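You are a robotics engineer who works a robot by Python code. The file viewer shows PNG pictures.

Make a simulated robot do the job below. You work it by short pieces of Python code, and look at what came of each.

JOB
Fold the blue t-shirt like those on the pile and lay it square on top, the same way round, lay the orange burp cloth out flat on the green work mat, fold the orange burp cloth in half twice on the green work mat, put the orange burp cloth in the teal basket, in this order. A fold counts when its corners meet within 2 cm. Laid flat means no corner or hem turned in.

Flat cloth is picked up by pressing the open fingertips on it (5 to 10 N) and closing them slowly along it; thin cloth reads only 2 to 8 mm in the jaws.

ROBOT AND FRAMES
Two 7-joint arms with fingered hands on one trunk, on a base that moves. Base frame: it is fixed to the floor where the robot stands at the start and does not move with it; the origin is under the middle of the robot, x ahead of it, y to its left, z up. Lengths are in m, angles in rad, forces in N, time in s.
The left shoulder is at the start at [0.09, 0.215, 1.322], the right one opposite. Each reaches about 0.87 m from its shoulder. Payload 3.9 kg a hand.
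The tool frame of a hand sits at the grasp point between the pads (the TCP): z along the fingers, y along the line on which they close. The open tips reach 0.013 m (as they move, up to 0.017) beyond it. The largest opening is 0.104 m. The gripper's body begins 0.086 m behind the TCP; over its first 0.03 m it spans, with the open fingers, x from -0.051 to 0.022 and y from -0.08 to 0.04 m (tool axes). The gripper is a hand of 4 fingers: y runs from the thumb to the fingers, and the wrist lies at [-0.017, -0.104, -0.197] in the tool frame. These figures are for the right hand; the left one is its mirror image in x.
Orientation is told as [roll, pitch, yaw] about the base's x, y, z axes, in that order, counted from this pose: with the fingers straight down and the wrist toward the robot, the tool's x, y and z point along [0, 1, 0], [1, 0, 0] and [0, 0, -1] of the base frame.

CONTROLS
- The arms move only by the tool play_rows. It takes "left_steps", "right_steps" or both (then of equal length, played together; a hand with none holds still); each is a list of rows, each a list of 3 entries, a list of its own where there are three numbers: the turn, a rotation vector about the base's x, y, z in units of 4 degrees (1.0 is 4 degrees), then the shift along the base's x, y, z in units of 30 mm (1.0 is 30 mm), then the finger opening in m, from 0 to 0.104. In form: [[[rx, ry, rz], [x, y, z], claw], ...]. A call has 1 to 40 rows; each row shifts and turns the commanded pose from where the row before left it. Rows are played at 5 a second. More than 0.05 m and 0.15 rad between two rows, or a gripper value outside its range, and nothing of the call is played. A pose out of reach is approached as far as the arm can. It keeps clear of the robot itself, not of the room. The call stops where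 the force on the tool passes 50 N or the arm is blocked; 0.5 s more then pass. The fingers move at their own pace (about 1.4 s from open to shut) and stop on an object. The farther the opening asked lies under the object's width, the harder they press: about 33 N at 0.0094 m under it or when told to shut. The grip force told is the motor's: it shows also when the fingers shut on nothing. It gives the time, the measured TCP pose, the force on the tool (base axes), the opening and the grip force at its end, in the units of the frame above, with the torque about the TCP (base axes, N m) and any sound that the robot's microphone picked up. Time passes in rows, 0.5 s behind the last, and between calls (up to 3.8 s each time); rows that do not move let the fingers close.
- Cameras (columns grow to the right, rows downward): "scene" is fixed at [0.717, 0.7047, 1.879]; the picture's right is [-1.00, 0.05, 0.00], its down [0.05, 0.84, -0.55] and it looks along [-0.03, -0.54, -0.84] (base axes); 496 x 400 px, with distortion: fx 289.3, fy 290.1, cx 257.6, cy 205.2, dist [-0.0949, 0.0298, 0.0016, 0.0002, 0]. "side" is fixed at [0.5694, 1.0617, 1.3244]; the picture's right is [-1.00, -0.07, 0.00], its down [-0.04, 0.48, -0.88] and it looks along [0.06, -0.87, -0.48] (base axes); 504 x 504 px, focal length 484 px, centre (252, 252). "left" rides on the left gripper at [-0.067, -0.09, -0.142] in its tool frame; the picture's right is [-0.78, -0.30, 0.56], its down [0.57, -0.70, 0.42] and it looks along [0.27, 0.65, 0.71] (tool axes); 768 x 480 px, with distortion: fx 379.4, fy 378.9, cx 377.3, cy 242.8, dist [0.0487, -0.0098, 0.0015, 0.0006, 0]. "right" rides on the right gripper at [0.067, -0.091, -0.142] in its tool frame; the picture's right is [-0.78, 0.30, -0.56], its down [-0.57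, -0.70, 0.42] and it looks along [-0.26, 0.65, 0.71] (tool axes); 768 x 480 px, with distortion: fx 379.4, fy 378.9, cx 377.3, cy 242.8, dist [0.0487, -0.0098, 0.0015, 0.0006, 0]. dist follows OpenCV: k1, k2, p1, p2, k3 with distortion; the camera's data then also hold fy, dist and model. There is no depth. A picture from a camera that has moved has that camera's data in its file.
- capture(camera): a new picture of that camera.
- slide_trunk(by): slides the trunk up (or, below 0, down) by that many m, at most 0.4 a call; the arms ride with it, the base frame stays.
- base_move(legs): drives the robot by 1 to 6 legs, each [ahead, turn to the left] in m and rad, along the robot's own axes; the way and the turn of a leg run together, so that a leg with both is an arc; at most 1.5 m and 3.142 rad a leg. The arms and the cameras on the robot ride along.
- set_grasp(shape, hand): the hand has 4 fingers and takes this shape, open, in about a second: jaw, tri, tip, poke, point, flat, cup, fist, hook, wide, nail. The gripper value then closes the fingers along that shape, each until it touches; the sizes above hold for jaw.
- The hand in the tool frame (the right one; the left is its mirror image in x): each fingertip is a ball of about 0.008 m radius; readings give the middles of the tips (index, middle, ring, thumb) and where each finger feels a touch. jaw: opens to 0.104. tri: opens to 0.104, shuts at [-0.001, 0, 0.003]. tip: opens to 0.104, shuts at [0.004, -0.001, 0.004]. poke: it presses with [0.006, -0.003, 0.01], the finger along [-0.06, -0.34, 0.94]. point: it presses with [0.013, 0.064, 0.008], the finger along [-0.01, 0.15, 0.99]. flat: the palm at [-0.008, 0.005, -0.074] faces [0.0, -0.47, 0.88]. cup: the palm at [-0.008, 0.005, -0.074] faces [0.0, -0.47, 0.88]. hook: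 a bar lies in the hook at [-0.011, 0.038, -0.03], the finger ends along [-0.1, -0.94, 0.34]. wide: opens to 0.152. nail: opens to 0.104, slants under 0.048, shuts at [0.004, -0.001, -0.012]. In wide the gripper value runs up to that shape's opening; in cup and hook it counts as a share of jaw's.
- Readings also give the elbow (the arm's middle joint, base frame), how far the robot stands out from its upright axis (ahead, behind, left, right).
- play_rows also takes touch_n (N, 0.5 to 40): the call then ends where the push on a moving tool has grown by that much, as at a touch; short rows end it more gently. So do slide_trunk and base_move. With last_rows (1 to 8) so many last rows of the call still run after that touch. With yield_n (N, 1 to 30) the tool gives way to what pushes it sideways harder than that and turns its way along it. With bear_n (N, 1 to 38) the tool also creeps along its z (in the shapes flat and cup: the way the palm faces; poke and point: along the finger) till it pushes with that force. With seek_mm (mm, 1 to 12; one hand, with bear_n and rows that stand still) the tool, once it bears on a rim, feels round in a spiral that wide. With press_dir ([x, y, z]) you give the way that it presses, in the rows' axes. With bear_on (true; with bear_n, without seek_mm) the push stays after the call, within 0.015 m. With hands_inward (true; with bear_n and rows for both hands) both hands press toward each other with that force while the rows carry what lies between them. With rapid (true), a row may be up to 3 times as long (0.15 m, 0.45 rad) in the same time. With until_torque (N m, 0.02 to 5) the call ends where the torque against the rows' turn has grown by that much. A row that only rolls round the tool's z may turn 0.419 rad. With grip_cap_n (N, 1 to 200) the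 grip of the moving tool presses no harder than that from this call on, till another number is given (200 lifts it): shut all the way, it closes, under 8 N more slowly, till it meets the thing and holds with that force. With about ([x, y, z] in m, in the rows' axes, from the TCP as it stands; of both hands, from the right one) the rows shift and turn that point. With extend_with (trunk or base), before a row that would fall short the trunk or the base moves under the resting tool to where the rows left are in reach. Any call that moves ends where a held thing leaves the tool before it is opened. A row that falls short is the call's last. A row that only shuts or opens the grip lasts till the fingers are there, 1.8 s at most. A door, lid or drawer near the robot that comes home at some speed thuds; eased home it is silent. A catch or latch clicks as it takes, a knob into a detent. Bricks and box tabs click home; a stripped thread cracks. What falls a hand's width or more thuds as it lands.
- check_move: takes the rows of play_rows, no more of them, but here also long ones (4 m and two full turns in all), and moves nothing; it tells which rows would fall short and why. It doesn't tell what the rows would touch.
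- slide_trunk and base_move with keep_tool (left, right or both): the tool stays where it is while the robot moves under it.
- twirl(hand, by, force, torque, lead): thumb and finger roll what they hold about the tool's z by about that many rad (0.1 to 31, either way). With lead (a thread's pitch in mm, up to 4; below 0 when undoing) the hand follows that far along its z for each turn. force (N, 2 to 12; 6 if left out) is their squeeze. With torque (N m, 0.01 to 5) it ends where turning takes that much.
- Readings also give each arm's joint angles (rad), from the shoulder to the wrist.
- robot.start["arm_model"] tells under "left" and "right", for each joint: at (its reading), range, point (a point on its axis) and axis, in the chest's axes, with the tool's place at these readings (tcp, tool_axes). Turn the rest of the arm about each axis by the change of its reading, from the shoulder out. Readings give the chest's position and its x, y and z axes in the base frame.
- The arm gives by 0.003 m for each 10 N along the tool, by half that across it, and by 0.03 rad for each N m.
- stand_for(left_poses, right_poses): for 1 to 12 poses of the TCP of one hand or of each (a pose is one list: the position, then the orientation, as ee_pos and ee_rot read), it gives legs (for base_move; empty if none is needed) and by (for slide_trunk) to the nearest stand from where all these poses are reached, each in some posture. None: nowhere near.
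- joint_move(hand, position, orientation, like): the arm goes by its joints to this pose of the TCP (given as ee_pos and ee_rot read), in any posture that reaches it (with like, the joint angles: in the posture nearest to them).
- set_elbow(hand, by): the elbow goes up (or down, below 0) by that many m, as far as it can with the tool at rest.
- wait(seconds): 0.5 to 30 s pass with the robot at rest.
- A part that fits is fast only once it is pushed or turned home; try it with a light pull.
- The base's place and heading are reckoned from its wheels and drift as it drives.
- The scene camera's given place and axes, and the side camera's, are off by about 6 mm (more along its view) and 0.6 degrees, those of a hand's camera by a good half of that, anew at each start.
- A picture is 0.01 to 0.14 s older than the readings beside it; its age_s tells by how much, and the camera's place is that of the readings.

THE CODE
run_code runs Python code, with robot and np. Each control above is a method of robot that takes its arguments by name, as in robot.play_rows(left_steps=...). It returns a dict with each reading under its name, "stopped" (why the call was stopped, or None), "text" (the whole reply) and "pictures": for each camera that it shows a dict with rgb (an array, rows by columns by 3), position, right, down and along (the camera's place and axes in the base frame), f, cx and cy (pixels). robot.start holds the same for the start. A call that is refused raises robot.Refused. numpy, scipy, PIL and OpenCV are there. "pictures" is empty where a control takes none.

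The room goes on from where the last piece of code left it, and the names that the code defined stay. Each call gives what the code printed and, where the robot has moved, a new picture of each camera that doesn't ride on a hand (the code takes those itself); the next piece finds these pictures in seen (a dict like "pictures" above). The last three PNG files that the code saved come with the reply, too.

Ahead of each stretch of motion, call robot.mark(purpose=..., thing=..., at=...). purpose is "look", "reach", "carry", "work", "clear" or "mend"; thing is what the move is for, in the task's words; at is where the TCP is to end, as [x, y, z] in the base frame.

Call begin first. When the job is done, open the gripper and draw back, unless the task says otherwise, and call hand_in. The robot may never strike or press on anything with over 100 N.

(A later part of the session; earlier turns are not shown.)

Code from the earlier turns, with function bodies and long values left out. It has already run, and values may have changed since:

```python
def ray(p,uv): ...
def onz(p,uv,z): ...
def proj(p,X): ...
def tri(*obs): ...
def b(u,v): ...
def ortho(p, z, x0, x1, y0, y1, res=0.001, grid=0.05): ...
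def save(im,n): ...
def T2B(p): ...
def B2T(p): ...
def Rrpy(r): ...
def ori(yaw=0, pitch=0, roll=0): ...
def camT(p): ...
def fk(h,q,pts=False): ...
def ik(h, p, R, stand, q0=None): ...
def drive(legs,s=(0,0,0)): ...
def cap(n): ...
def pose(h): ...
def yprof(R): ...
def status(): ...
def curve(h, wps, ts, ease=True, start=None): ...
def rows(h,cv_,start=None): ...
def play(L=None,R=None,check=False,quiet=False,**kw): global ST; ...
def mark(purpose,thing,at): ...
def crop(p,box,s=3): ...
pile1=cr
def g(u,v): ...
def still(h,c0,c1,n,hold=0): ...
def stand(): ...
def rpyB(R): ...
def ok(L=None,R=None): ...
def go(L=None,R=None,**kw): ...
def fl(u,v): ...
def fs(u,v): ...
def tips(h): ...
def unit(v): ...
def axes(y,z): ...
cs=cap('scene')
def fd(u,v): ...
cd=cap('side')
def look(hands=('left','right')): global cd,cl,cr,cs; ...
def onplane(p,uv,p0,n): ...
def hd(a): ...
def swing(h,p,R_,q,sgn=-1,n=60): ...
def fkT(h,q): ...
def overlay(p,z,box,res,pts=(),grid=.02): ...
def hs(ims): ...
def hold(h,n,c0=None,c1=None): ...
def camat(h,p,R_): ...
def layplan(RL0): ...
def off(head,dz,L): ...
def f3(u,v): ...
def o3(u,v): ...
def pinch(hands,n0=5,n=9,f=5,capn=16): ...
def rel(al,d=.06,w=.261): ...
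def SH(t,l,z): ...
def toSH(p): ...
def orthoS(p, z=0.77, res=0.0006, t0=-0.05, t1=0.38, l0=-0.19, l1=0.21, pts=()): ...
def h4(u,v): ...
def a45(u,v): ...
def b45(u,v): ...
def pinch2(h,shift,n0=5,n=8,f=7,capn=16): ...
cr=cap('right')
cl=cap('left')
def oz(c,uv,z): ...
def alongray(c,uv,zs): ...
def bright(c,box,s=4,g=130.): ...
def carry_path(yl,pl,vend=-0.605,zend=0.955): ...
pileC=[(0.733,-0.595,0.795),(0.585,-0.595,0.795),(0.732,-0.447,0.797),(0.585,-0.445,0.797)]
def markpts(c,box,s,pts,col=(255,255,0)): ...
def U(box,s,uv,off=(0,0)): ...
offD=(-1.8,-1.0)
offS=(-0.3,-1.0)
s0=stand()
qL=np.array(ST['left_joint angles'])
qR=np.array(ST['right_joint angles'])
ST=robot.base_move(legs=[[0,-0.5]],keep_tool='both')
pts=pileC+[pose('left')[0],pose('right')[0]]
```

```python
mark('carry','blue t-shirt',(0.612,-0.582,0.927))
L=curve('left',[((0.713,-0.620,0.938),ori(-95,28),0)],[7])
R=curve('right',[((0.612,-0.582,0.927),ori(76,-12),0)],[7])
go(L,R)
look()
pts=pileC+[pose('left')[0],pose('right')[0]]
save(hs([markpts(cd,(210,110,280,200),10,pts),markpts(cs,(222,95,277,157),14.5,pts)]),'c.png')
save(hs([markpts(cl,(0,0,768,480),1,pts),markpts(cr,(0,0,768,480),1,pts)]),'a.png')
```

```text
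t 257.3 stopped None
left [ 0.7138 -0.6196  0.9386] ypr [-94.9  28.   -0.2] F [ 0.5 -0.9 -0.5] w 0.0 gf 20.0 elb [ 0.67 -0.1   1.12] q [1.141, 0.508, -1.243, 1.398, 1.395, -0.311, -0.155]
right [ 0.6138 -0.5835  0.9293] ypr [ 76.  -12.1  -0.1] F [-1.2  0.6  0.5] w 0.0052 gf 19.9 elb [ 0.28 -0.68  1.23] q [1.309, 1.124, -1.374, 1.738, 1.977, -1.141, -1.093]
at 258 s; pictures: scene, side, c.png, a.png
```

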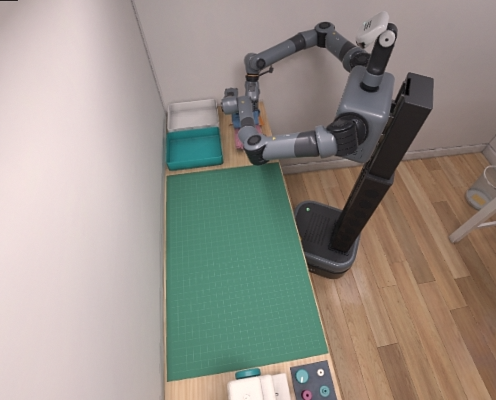

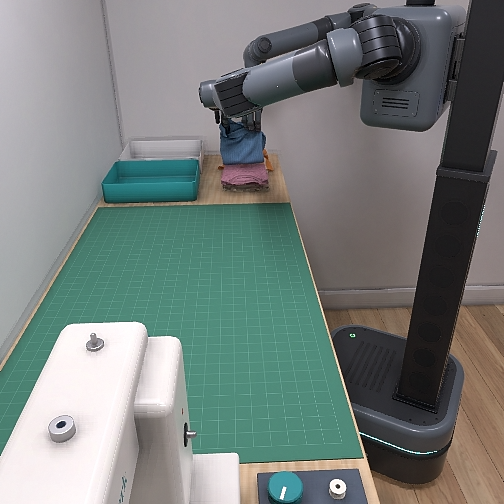

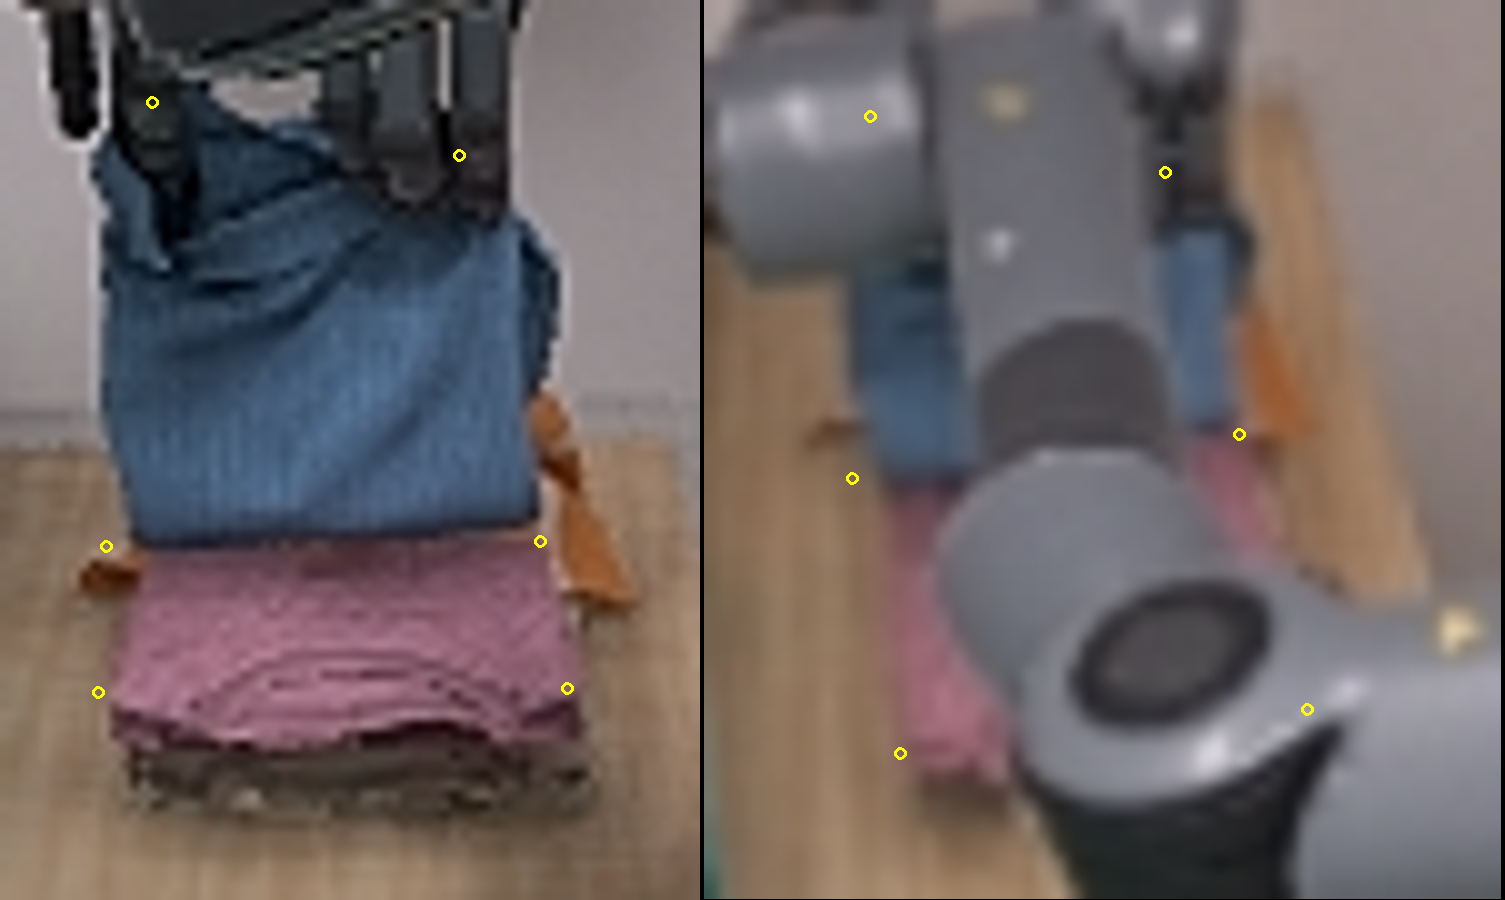

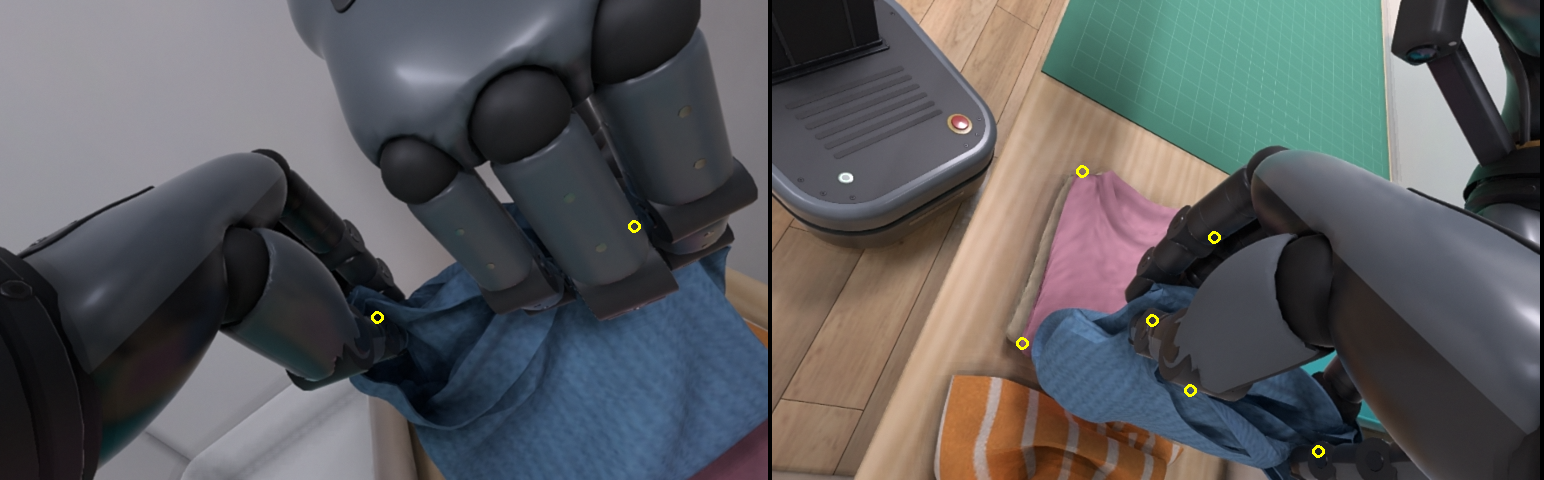

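```python
r1=ray(cl,(768,417))[0];r2=ray(cl,(690,479))[0];n_=unit(np.cross(r1,r2))
for uv in ((135,548),(250,545),(350,536),(450,530),(538,520)):
    print(uv,np.round(onplane(cd,U((210,110),10,uv,offD),cl['position'],n_),3))
print(tri((cd,U((210,110),10,(135,548),offD)),(cs,U((222,95),14.5,(185,485),offS))))
print(tri((cd,U((210,110),10,(538,520),offD)),(cs,U((222,95),14.5,(530,430),offS))))
save(crop(cl,(560,330,768,480),5),'a.png')
```

```text
(135, 548) [[ 0.728 -0.566  0.808]]
(250, 545) [[ 0.69  -0.573  0.806]]
(350, 536) [[ 0.657 -0.578  0.807]]
(450, 530) [[ 0.623 -0.584  0.806]]
(538, 520) [[ 0.593 -0.589  0.808]]
(array([ 0.7251, -0.5903,  0.8002]), [array([ 1.2, -0.2]), array([-0.7,  0.2])])
(array([ 0.591 , -0.5916,  0.8076]), [array([ 0.4, -0.1]), array([-0.3,  0.1])])
at 258 s; pictures: a.png
```

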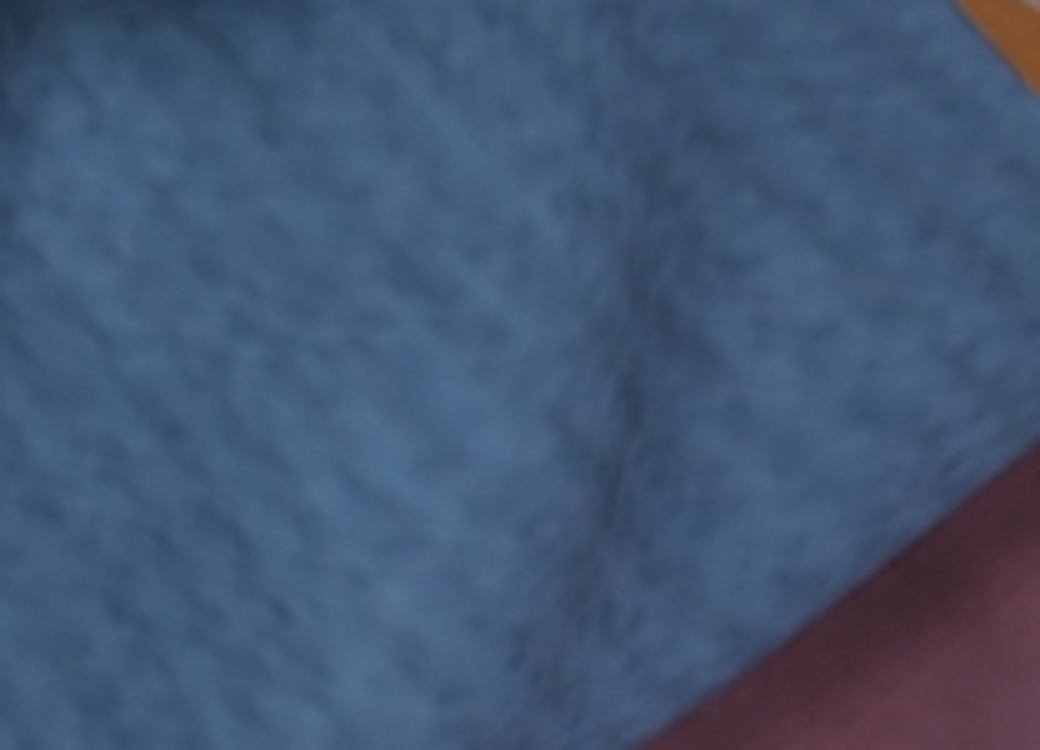

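```python
mark('carry','blue t-shirt',(0.607,-0.476,0.832))
L=curve('left',[((0.710,-0.633,0.931),ori(-96,28),0),((0.711,-0.606,0.921),ori(-95,28),0),((0.712,-0.547,0.910),ori(-93,27),0),((0.713,-0.492,0.874),ori(-91,25),0),((0.713,-0.468,0.848),ori(-90,22),0),((0.713,-0.466,0.836),ori(-90,20),0)],[3,6,10,15,19,22])
R=curve('right',[((0.611,-0.587,0.921),ori(75,-12),0),((0.609,-0.575,0.911),ori(78,-13),0),((0.608,-0.541,0.898),ori(83,-15),0),((0.607,-0.499,0.866),ori(87,-17),0),((0.607,-0.478,0.843),ori(90,-18),0),((0.607,-0.476,0.832),ori(90,-18),0)],[3,6,10,15,19,22])
go(L,R)
look()
pts=pileC+[pose('left')[0],pose('right')[0]]
save(hs([markpts(cd,(210,120,280,200),10,pts),markpts(cs,(222,100,277,157),14,pts)]),'c.png')
save(hs([markpts(cl,(0,0,768,480),1,pts),markpts(cr,(0,0,768,480),1,pts)]),'a.png')
```

```text
t 263.2 stopped None
left [ 0.7139 -0.4643  0.8332] ypr [-90.1  20.    0.2] F [ 0.  -0.9  0.8] w 0.0 gf 19.9 elb [0.65 0.03 1.08] q [0.771, 0.812, -1.215, 1.747, 0.953, -0.335, 0.086]
right [ 0.6058 -0.4757  0.8299] ypr [ 90.1 -17.7   0.3] F [-0.6 -0.   0.2] w 0.0053 gf 20.4 elb [ 0.33 -0.65  1.19] q [1.278, 0.867, -1.555, 1.819, 1.696, -1.009, -0.988]
at 264 s; pictures: scene, side, c.png, a.png
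```

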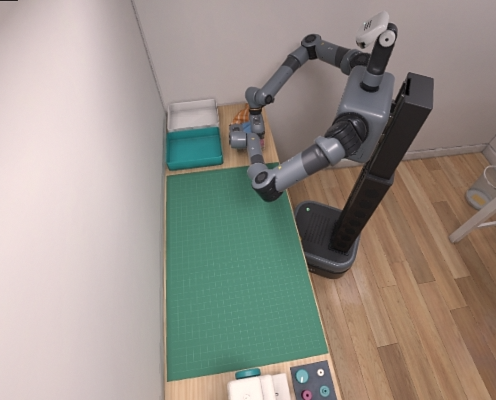

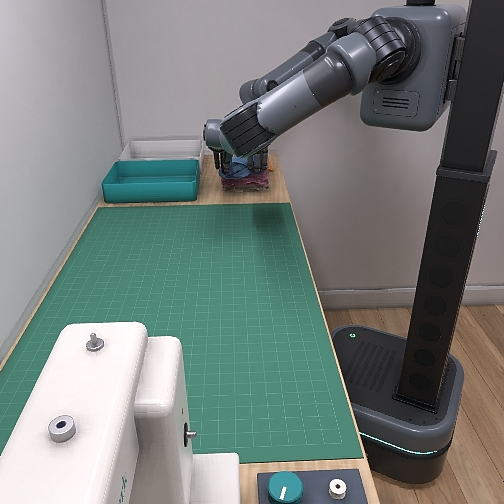

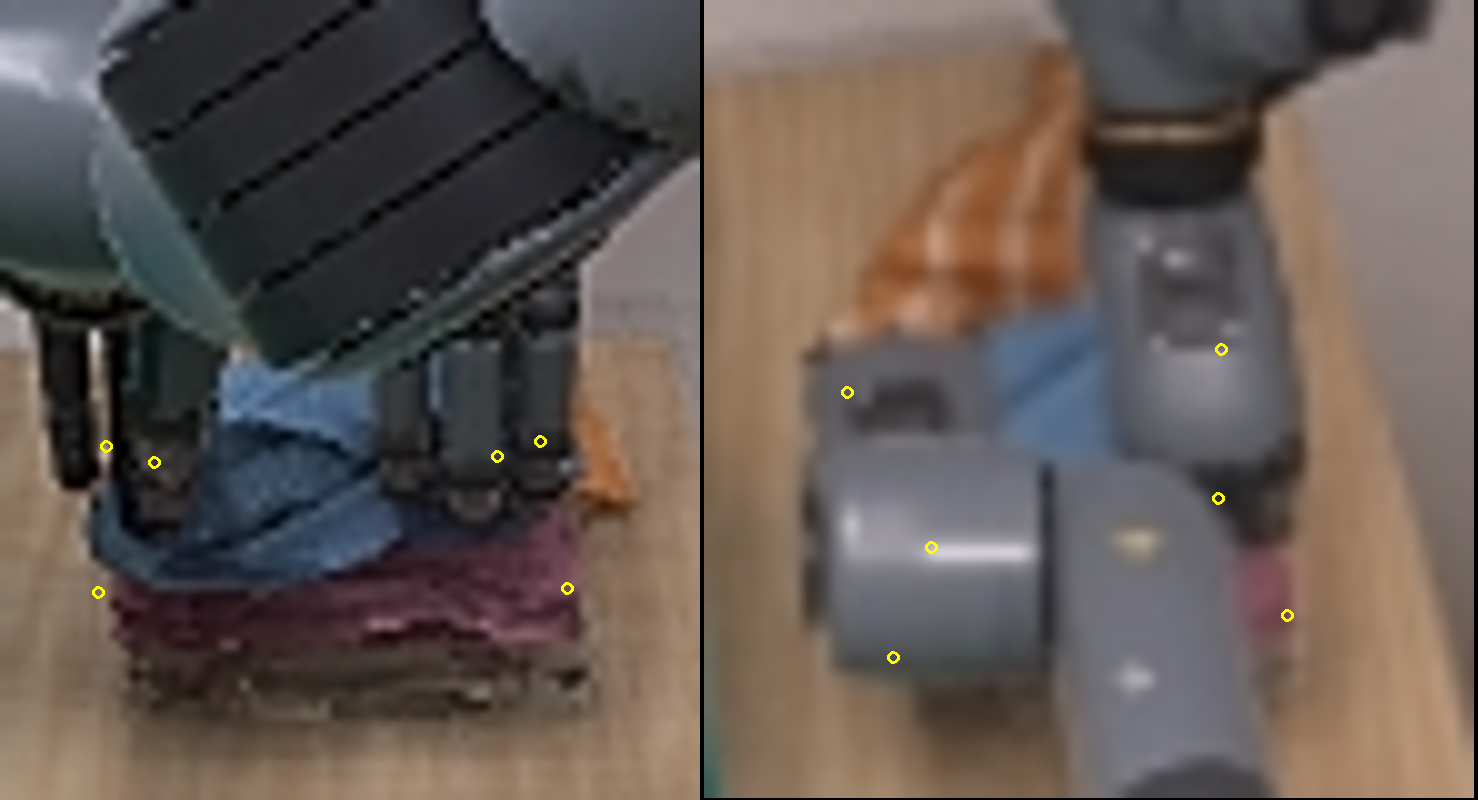

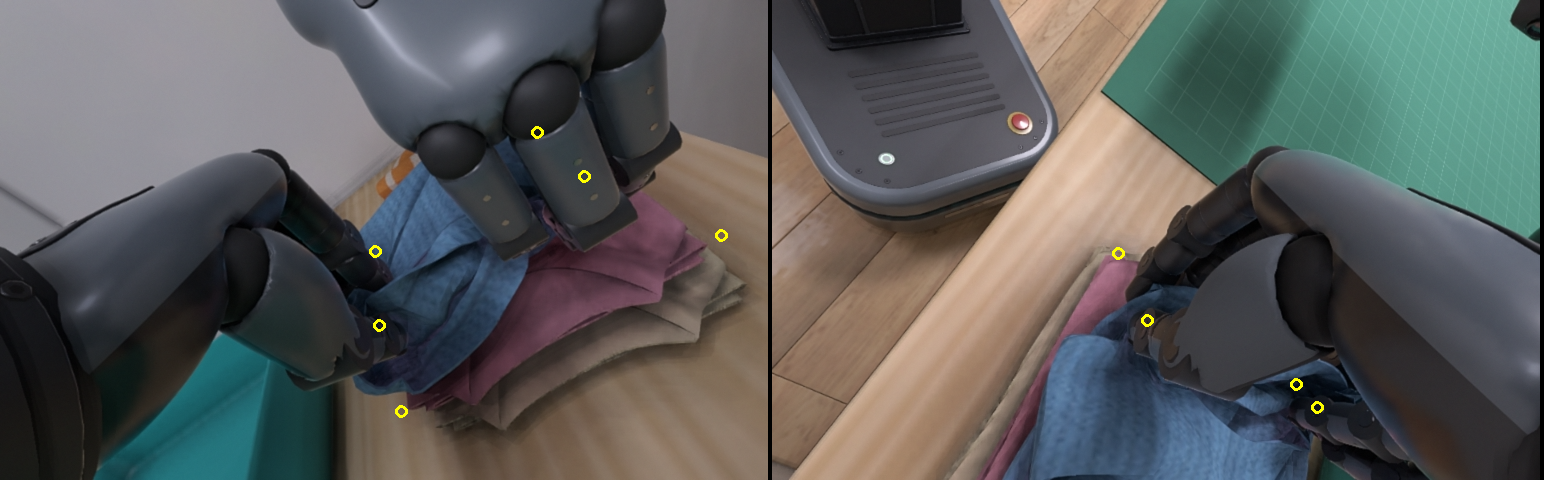

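```python
save(bright(cr,(230,240,620,480),3.6,170),'a.png')
save(bright(cl,(320,120,768,450),3,170),'b.png')
save(hs([overlay(cr,0.815,(0.56,0.76,-0.62,-0.40),0.0004,list(tips('left'))+list(tips('right'))),overlay(cl,0.805,(0.56,0.76,-0.62,-0.40),0.0004,list(tips('left'))+list(tips('right')))]),'c.png')
print(tips('left'),tips('right'))
```

```text
[[ 0.7068 -0.4695  0.8307]
 [ 0.7252 -0.4677  0.8294]
 [ 0.7429 -0.4638  0.8331]
 [ 0.7144 -0.452   0.8257]] [[ 0.597  -0.4663  0.8225]
 [ 0.6162 -0.4661  0.8226]
 [ 0.6351 -0.4711  0.8271]
 [ 0.6055 -0.4802  0.8302]]
at 264 s; pictures: a.png, b.png, c.png
```

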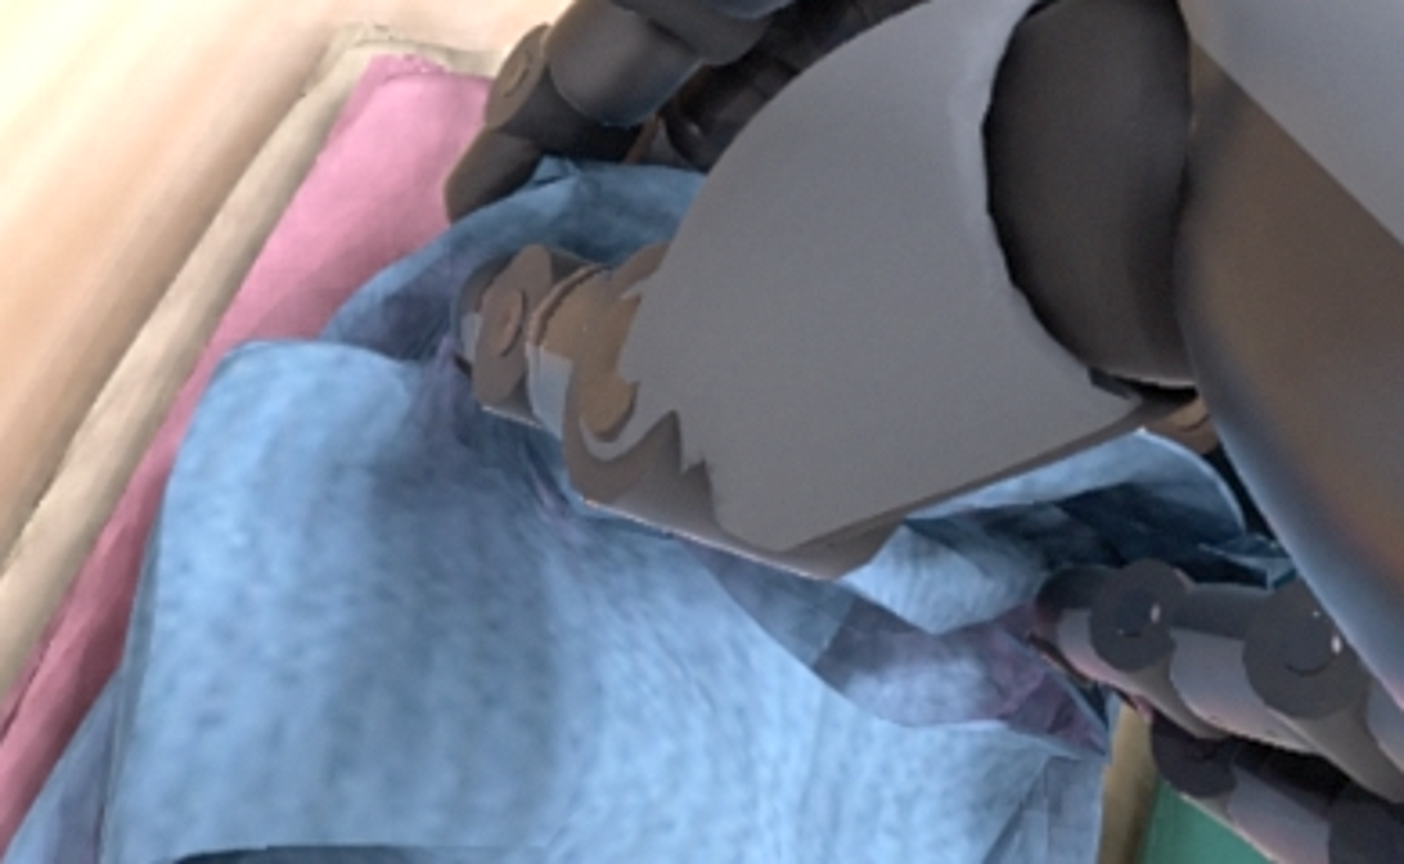

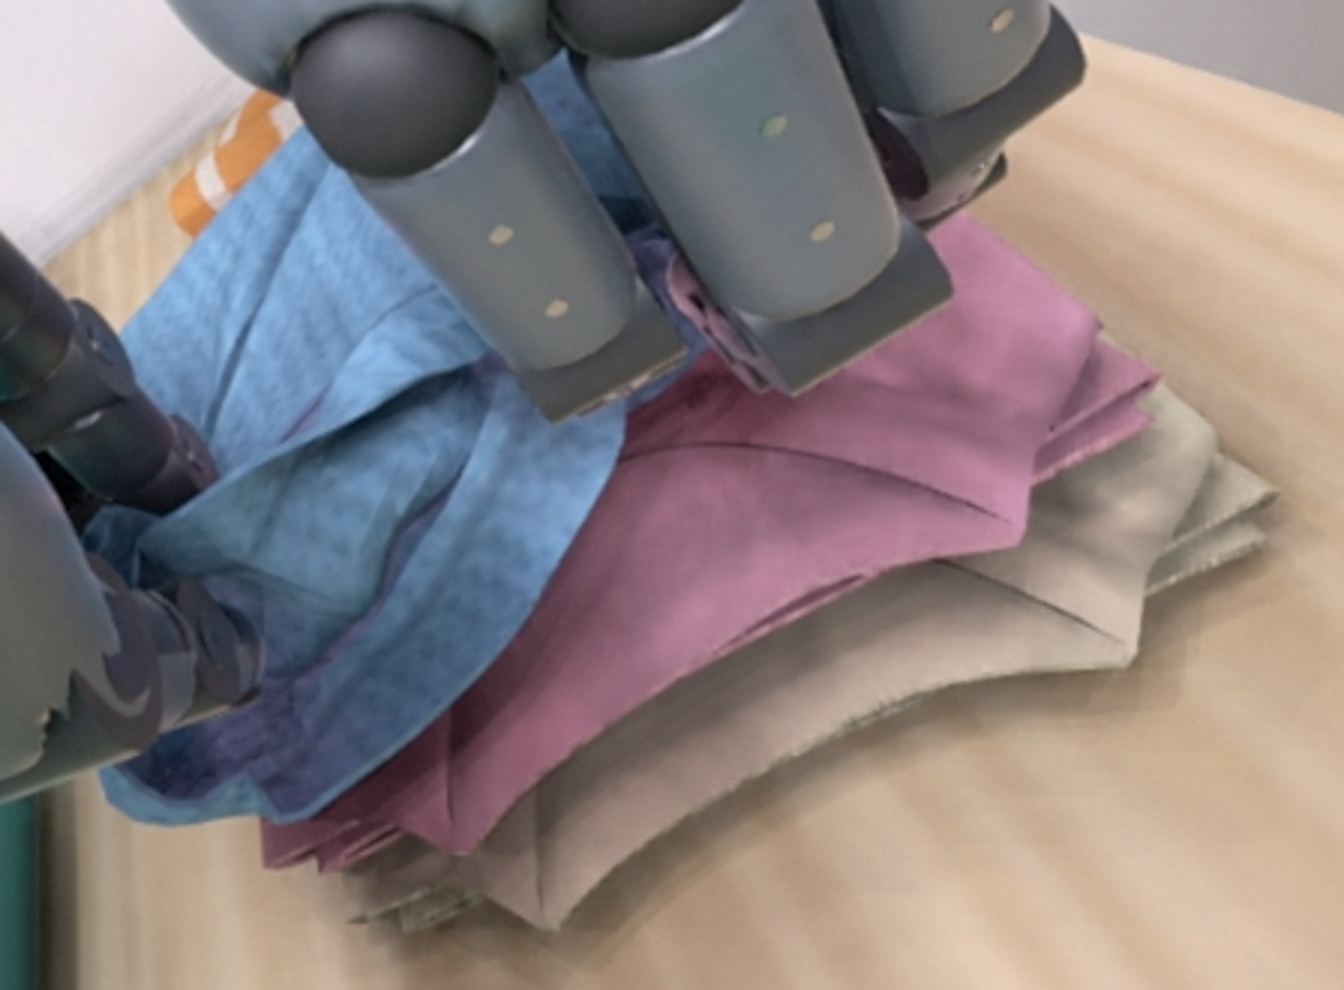

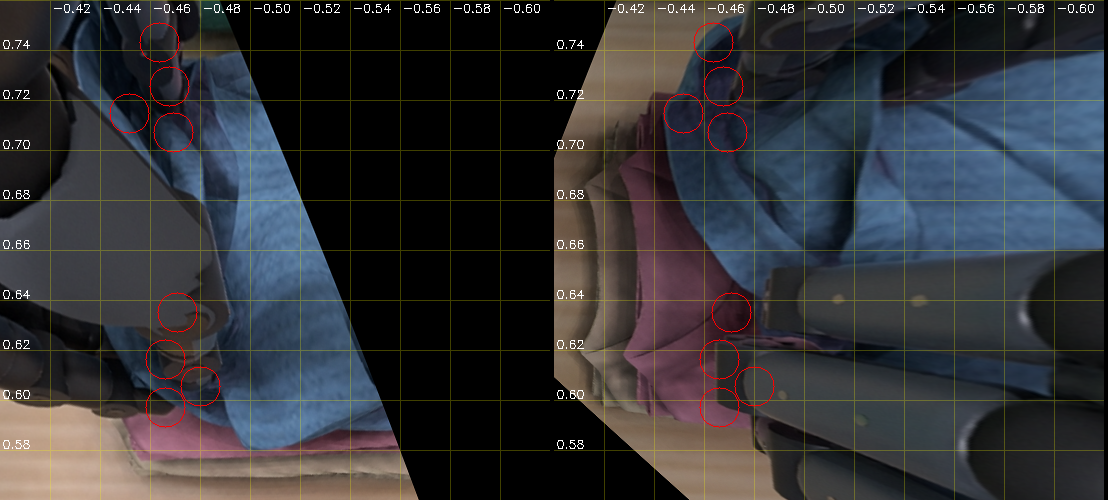

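```python
mark('clear','blue t-shirt',(0.60,-0.42,0.93))
L=curve('left',[((0.713,-0.447,0.832),ori(-90,0),0.028),((0.713,-0.428,0.828),ori(-90,-2),0.028),((0.713,-0.410,0.829),ori(-90,-2),0.028),((0.715,-0.405,0.86),ori(-88,0),0.028),((0.72,-0.41,0.94),ori(-85,5),0.03)],[5,8,11,14,19])
R=curve('right',[((0.606,-0.457,0.831),ori(90,2),0.028),((0.606,-0.438,0.828),ori(90,5),0.028),((0.606,-0.419,0.829),ori(90,5),0.028),((0.603,-0.414,0.86),ori(88,3),0.028),((0.595,-0.44,0.95),ori(75,-5),0.03)],[5,8,11,14,19])
go(L,R)
look()
pts=pileC
save(hs([markpts(cd,(210,130,280,200),11,pts),markpts(cs,(222,105,277,160),14,pts)]),'c.png')
save(hs([markpts(cl,(0,0,768,480),1,pts),markpts(cr,(0,0,768,480),1,pts)]),'a.png')
```

```text
t 268.7 stopped None
left [ 0.7185 -0.4101  0.9425] ypr [-85.    5.   -0.2] F [ 0.4  0.2 -0.8] w 0.029 gf 0.1 elb [0.68 0.06 1.16] q [0.96, 1.042, -1.131, 2.042, 1.103, -0.771, 0.293]
right [ 0.5957 -0.4381  0.9502] ypr [75.3 -5.  -0.6] F [-0.4 -0.2  0.2] w 0.0282 gf 0.1 elb [ 0.28 -0.68  1.24] q [1.335, 1.11, -1.37, 2.07, 1.911, -0.944, -0.752]
at 269 s; pictures: scene, side, c.png, a.png
```

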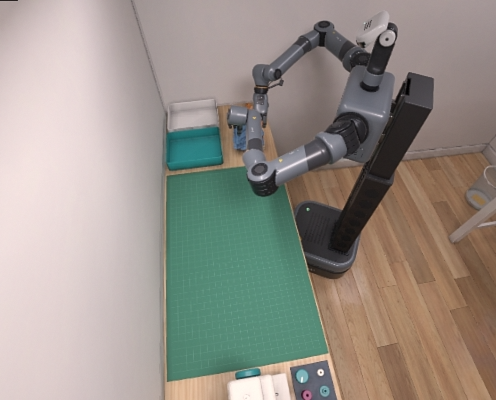

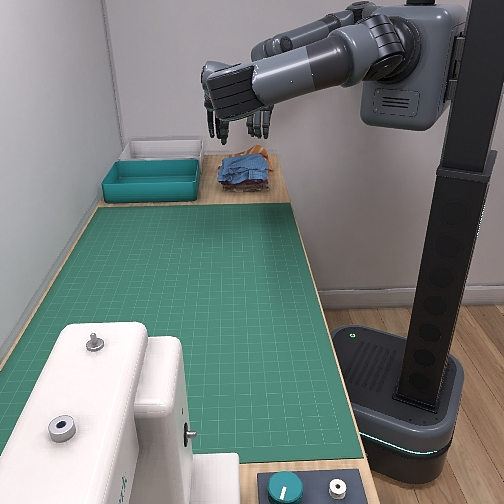

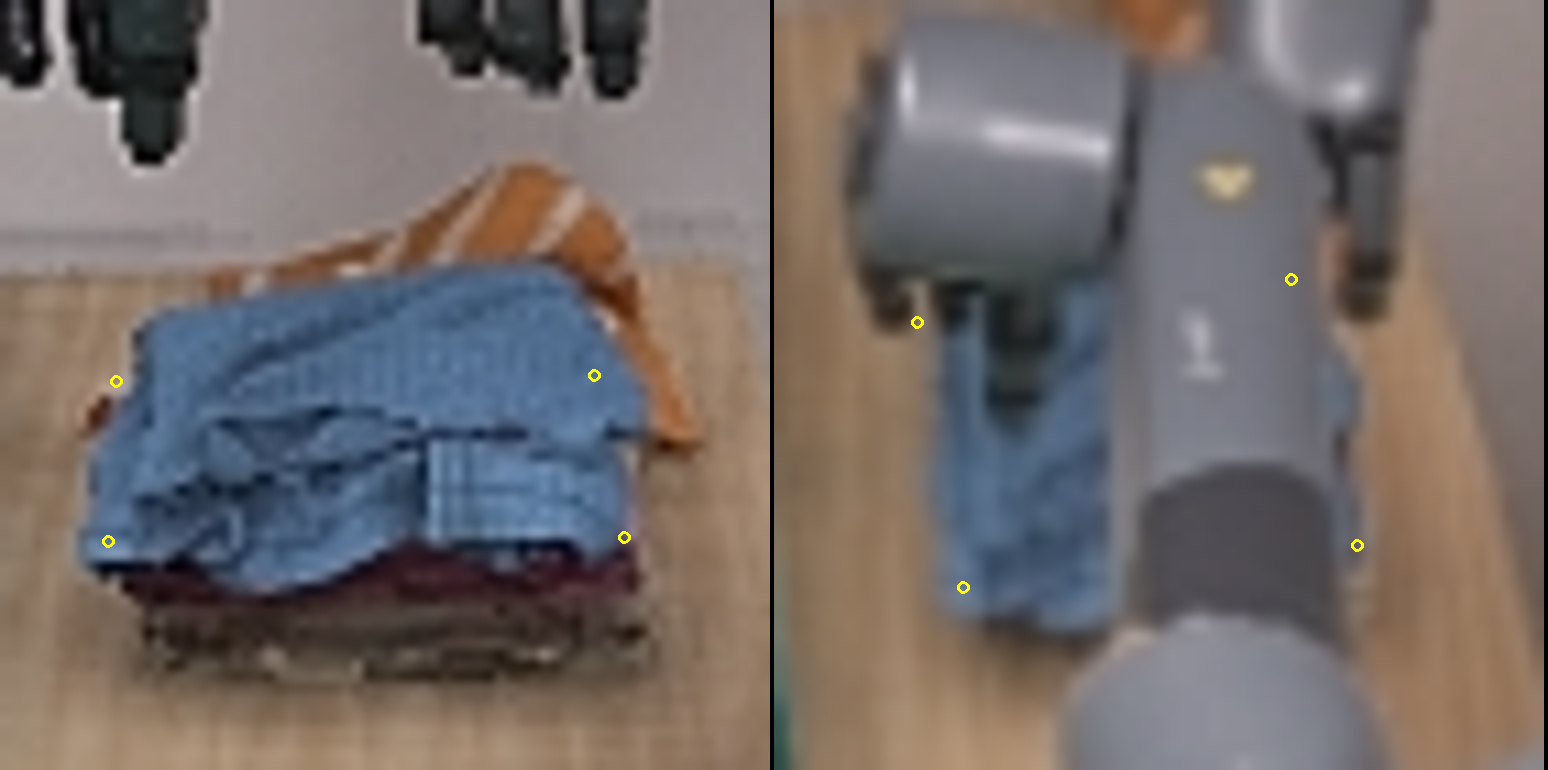

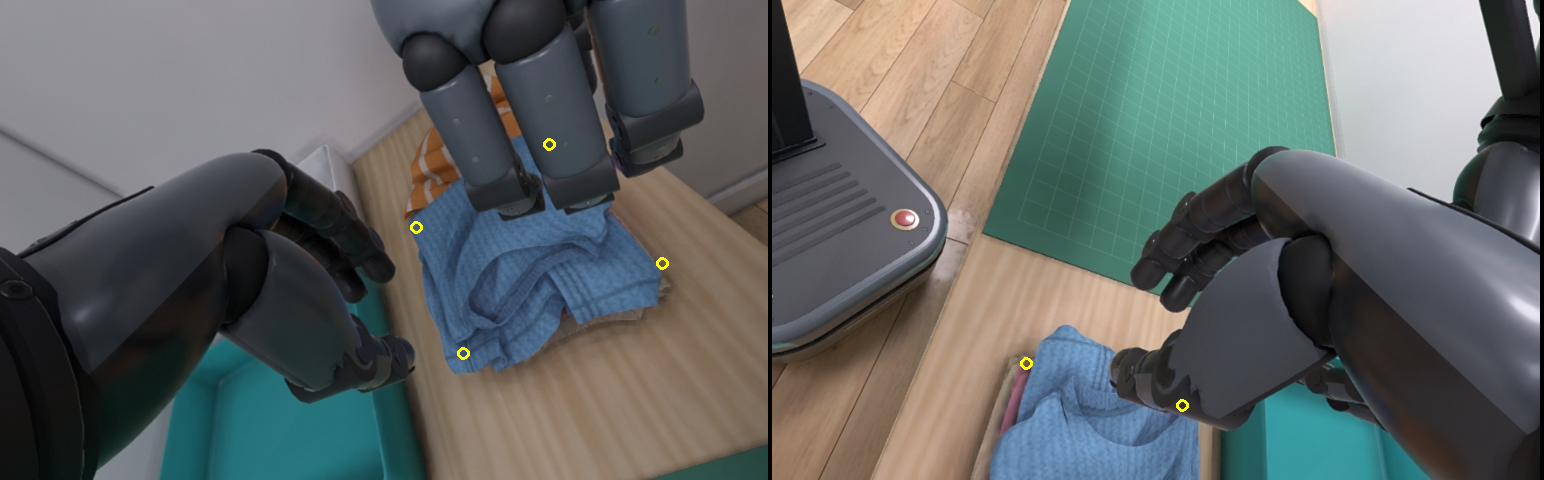

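```python
save(bright(cl,(390,130,700,400),4,190),'a.png')
save(bright(cr,(190,300,470,480),4.5,230),'b.png')
save(hs([overlay(cr,0.818,(0.56,0.76,-0.63,-0.40),0.0004),overlay(cl,0.818,(0.56,0.76,-0.63,-0.40),0.0004)]),'c.png')
```

```text
at 269 s; pictures: a.png, b.png, c.png
```

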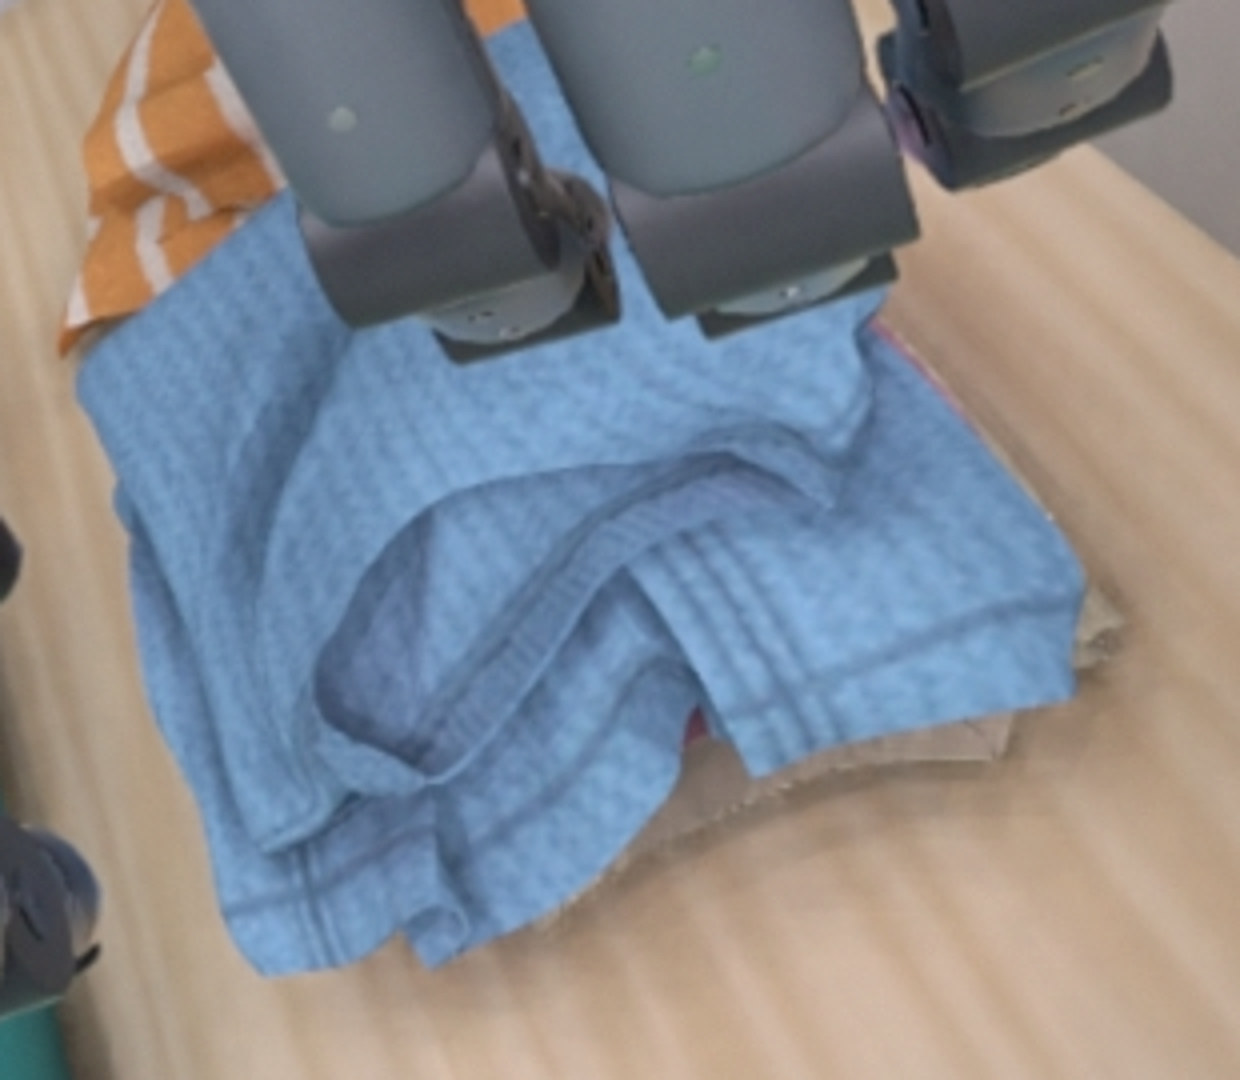

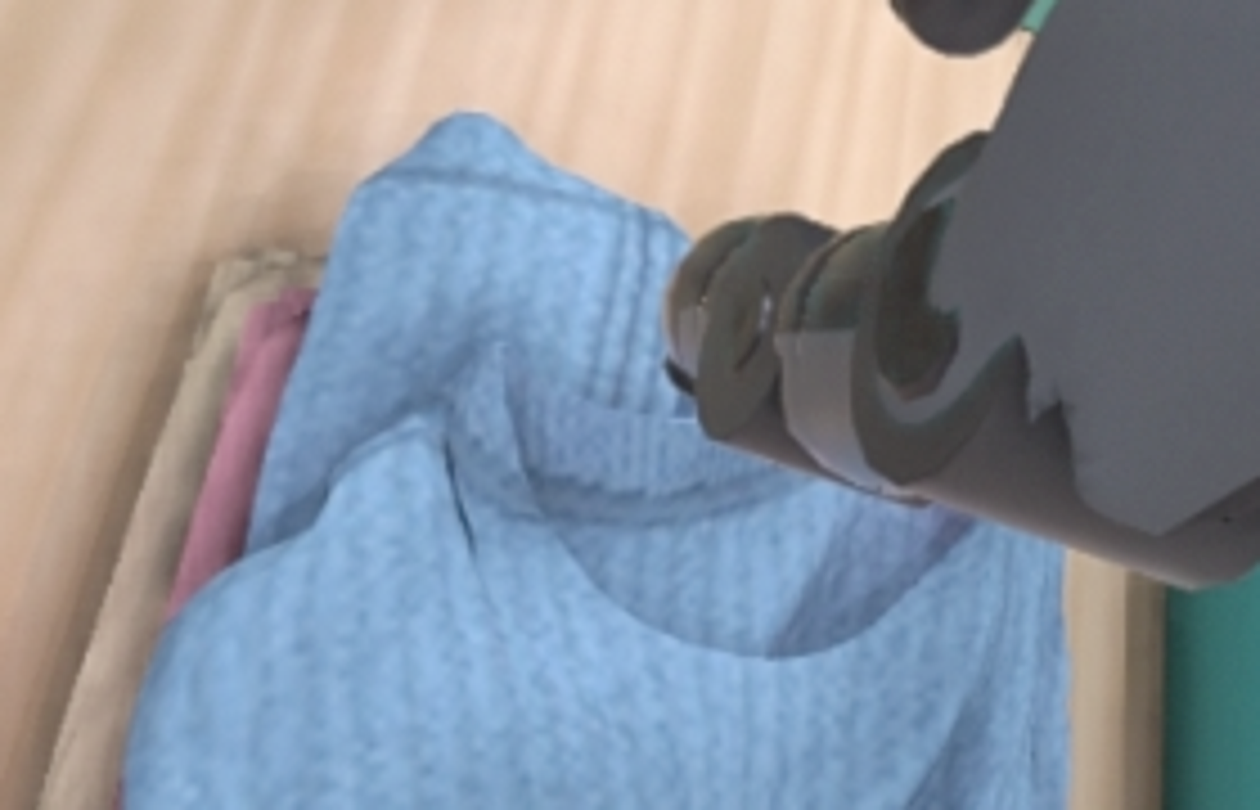

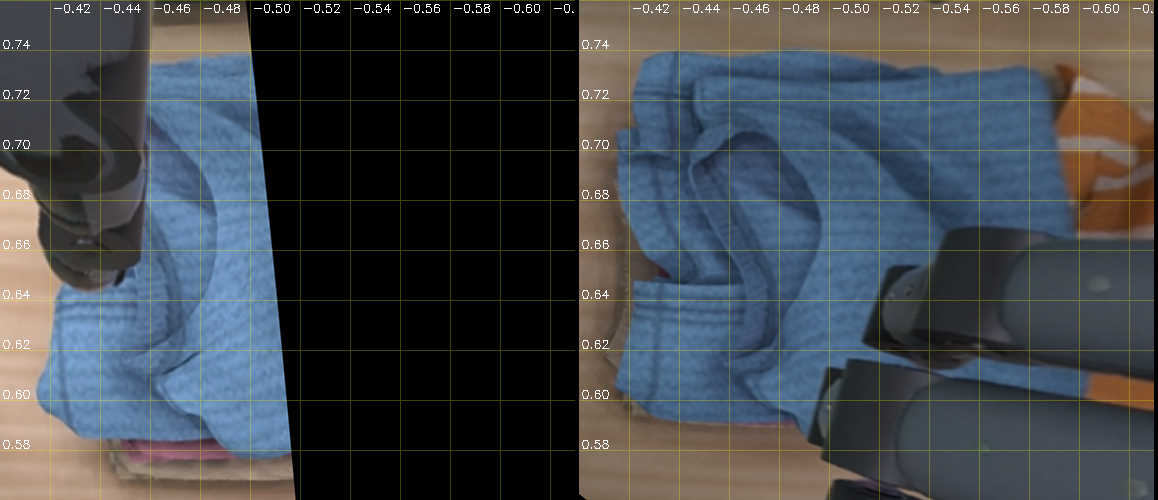

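```python
def tl(uv): return (cl,U((390,130),4,uv))
def tr(uv): return (cr,U((190,300),4.5,uv))
def td(uv): return (cd,U((210,130),11,uv,offD))
for nm,a,b in (('near neck tip',(833,510),(503,342)),('kink',(845,440),(420,418)),('kink2',(860,335),(315,530)),('hem near corner',(1075,695),(465,113)),('hem stitch',(1083,590),(358,185)),('neck V',(425,510),(965,520)),('flap seam',(770,700),(665,220))):
    print(nm,tri(tl(a),tr(b)))
for nm,a,b in (('far shoulder corner',(268,852),(135,500)),('far neck tip',(432,782),(215,488)),('hem far corner',(265,975),(88,565)),('flap corner near',(755,775),(432,540)),('far fold',(78,375),(140,325)),('curl',(455,915),(238,520))):
    print(nm,tri(tl(a),td(b)))
```

```text
near neck tip (array([ 0.6143, -0.4513,  0.8266]), [array([3. , 0.3]), array([1.5, 1.6])])
kink (array([ 0.6057, -0.4641,  0.8223]), [array([3.1, 0.2]), array([1.7, 1.8])])
kink2 (array([ 0.5939, -0.4813,  0.8222]), [array([2. , 0.1]), array([1.1, 1.3])])
hem near corner (array([ 0.6029, -0.4149,  0.8139]), [array([4. , 0.4]), array([1.5, 1.8])])
hem stitch (array([ 0.5909, -0.4304,  0.8082]), [array([6. , 0.4]), array([2.5, 2.8])])
neck V (array([ 0.6702, -0.464 ,  0.8689]), [array([-7. , -1.5]), array([-5.3, -4.6])])
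flap seam (array([ 0.6379, -0.4265,  0.8278]), [array([3.8, 0.6]), array([1.8, 1.8])])
far shoulder corner (array([ 0.7295, -0.4495,  0.8116]), [array([-0.4,  0.1]), array([0., 0.])])
far neck tip (array([ 0.7009, -0.4474,  0.8142]), [array([-8.3,  2.5]), array([1.9, 0.4])])
hem far corner (array([ 0.7429, -0.4342,  0.798 ]), [array([-0.3,  0.1]), array([0., 0.])])
flap corner near (array([ 0.6468, -0.4269,  0.807 ]), [array([ 1.1, -0.4]), array([-0.3,  0. ])])
far fold (array([ 0.7306, -0.5791,  0.8213]), [array([-0.3,  0.1]), array([0.1, 0.1])])
curl (array([ 0.7004, -0.4225,  0.8151]), [array([ 0.1, -0. ]), array([-0.1,  0. ])])
at 269 s; pictures: none, as the robot has not moved
```

```python
for uv in ((640,432),(645,400),(600,310),(560,268)):
    print(uv,[np.round(onplane(*td(uv),np.array([0,v_,0]),np.array([0,1.,0])),3).ravel().tolist() for v_ in (-0.49,-0.52,-0.58)])
mark('mend','blue t-shirt',(0.572,-0.485,0.875))
R=curve('right',[((0.565,-0.475,0.92),ori(25,8),0.036),((0.568,-0.485,0.875),ori(-15,20),0.04)],[9,17])
go(None,R)
look()
save(markpts(cr,(0,0,768,480),2,[]),'a.png')
save(bright(cl,(390,130,700,400),4,190),'b.png')
```

```text
(640, 432) [[0.584, -0.49, 0.816], [0.582, -0.52, 0.806], [0.578, -0.58, 0.785]]
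(645, 400) [[0.583, -0.49, 0.826], [0.581, -0.52, 0.816], [0.577, -0.58, 0.796]]
(600, 310) [[0.596, -0.49, 0.853], [0.594, -0.52, 0.843], [0.591, -0.58, 0.824]]
(560, 268) [[0.607, -0.49, 0.865], [0.606, -0.52, 0.856], [0.603, -0.58, 0.838]]
t 272.4 stopped None
left [ 0.7187 -0.4103  0.9422] ypr [-85.1   5.1  -0.2] F [ 0.2  0.7 -0.4] w 0.029 gf 0.1 elb [0.68 0.06 1.15] q [0.963, 1.044, -1.129, 2.044, 1.108, -0.775, 0.29]
right [ 0.5686 -0.487   0.8755] ypr [-15.2  20.3   0.3] F [-0.6 -0.2  0.7] w 0.0381 gf 0.1 elb [ 0.12 -0.65  1.07] q [0.297, 1.131, -1.147, 2.311, -0.351, -0.96, 1.471]
at 272 s; pictures: scene, side, a.png, b.png
```

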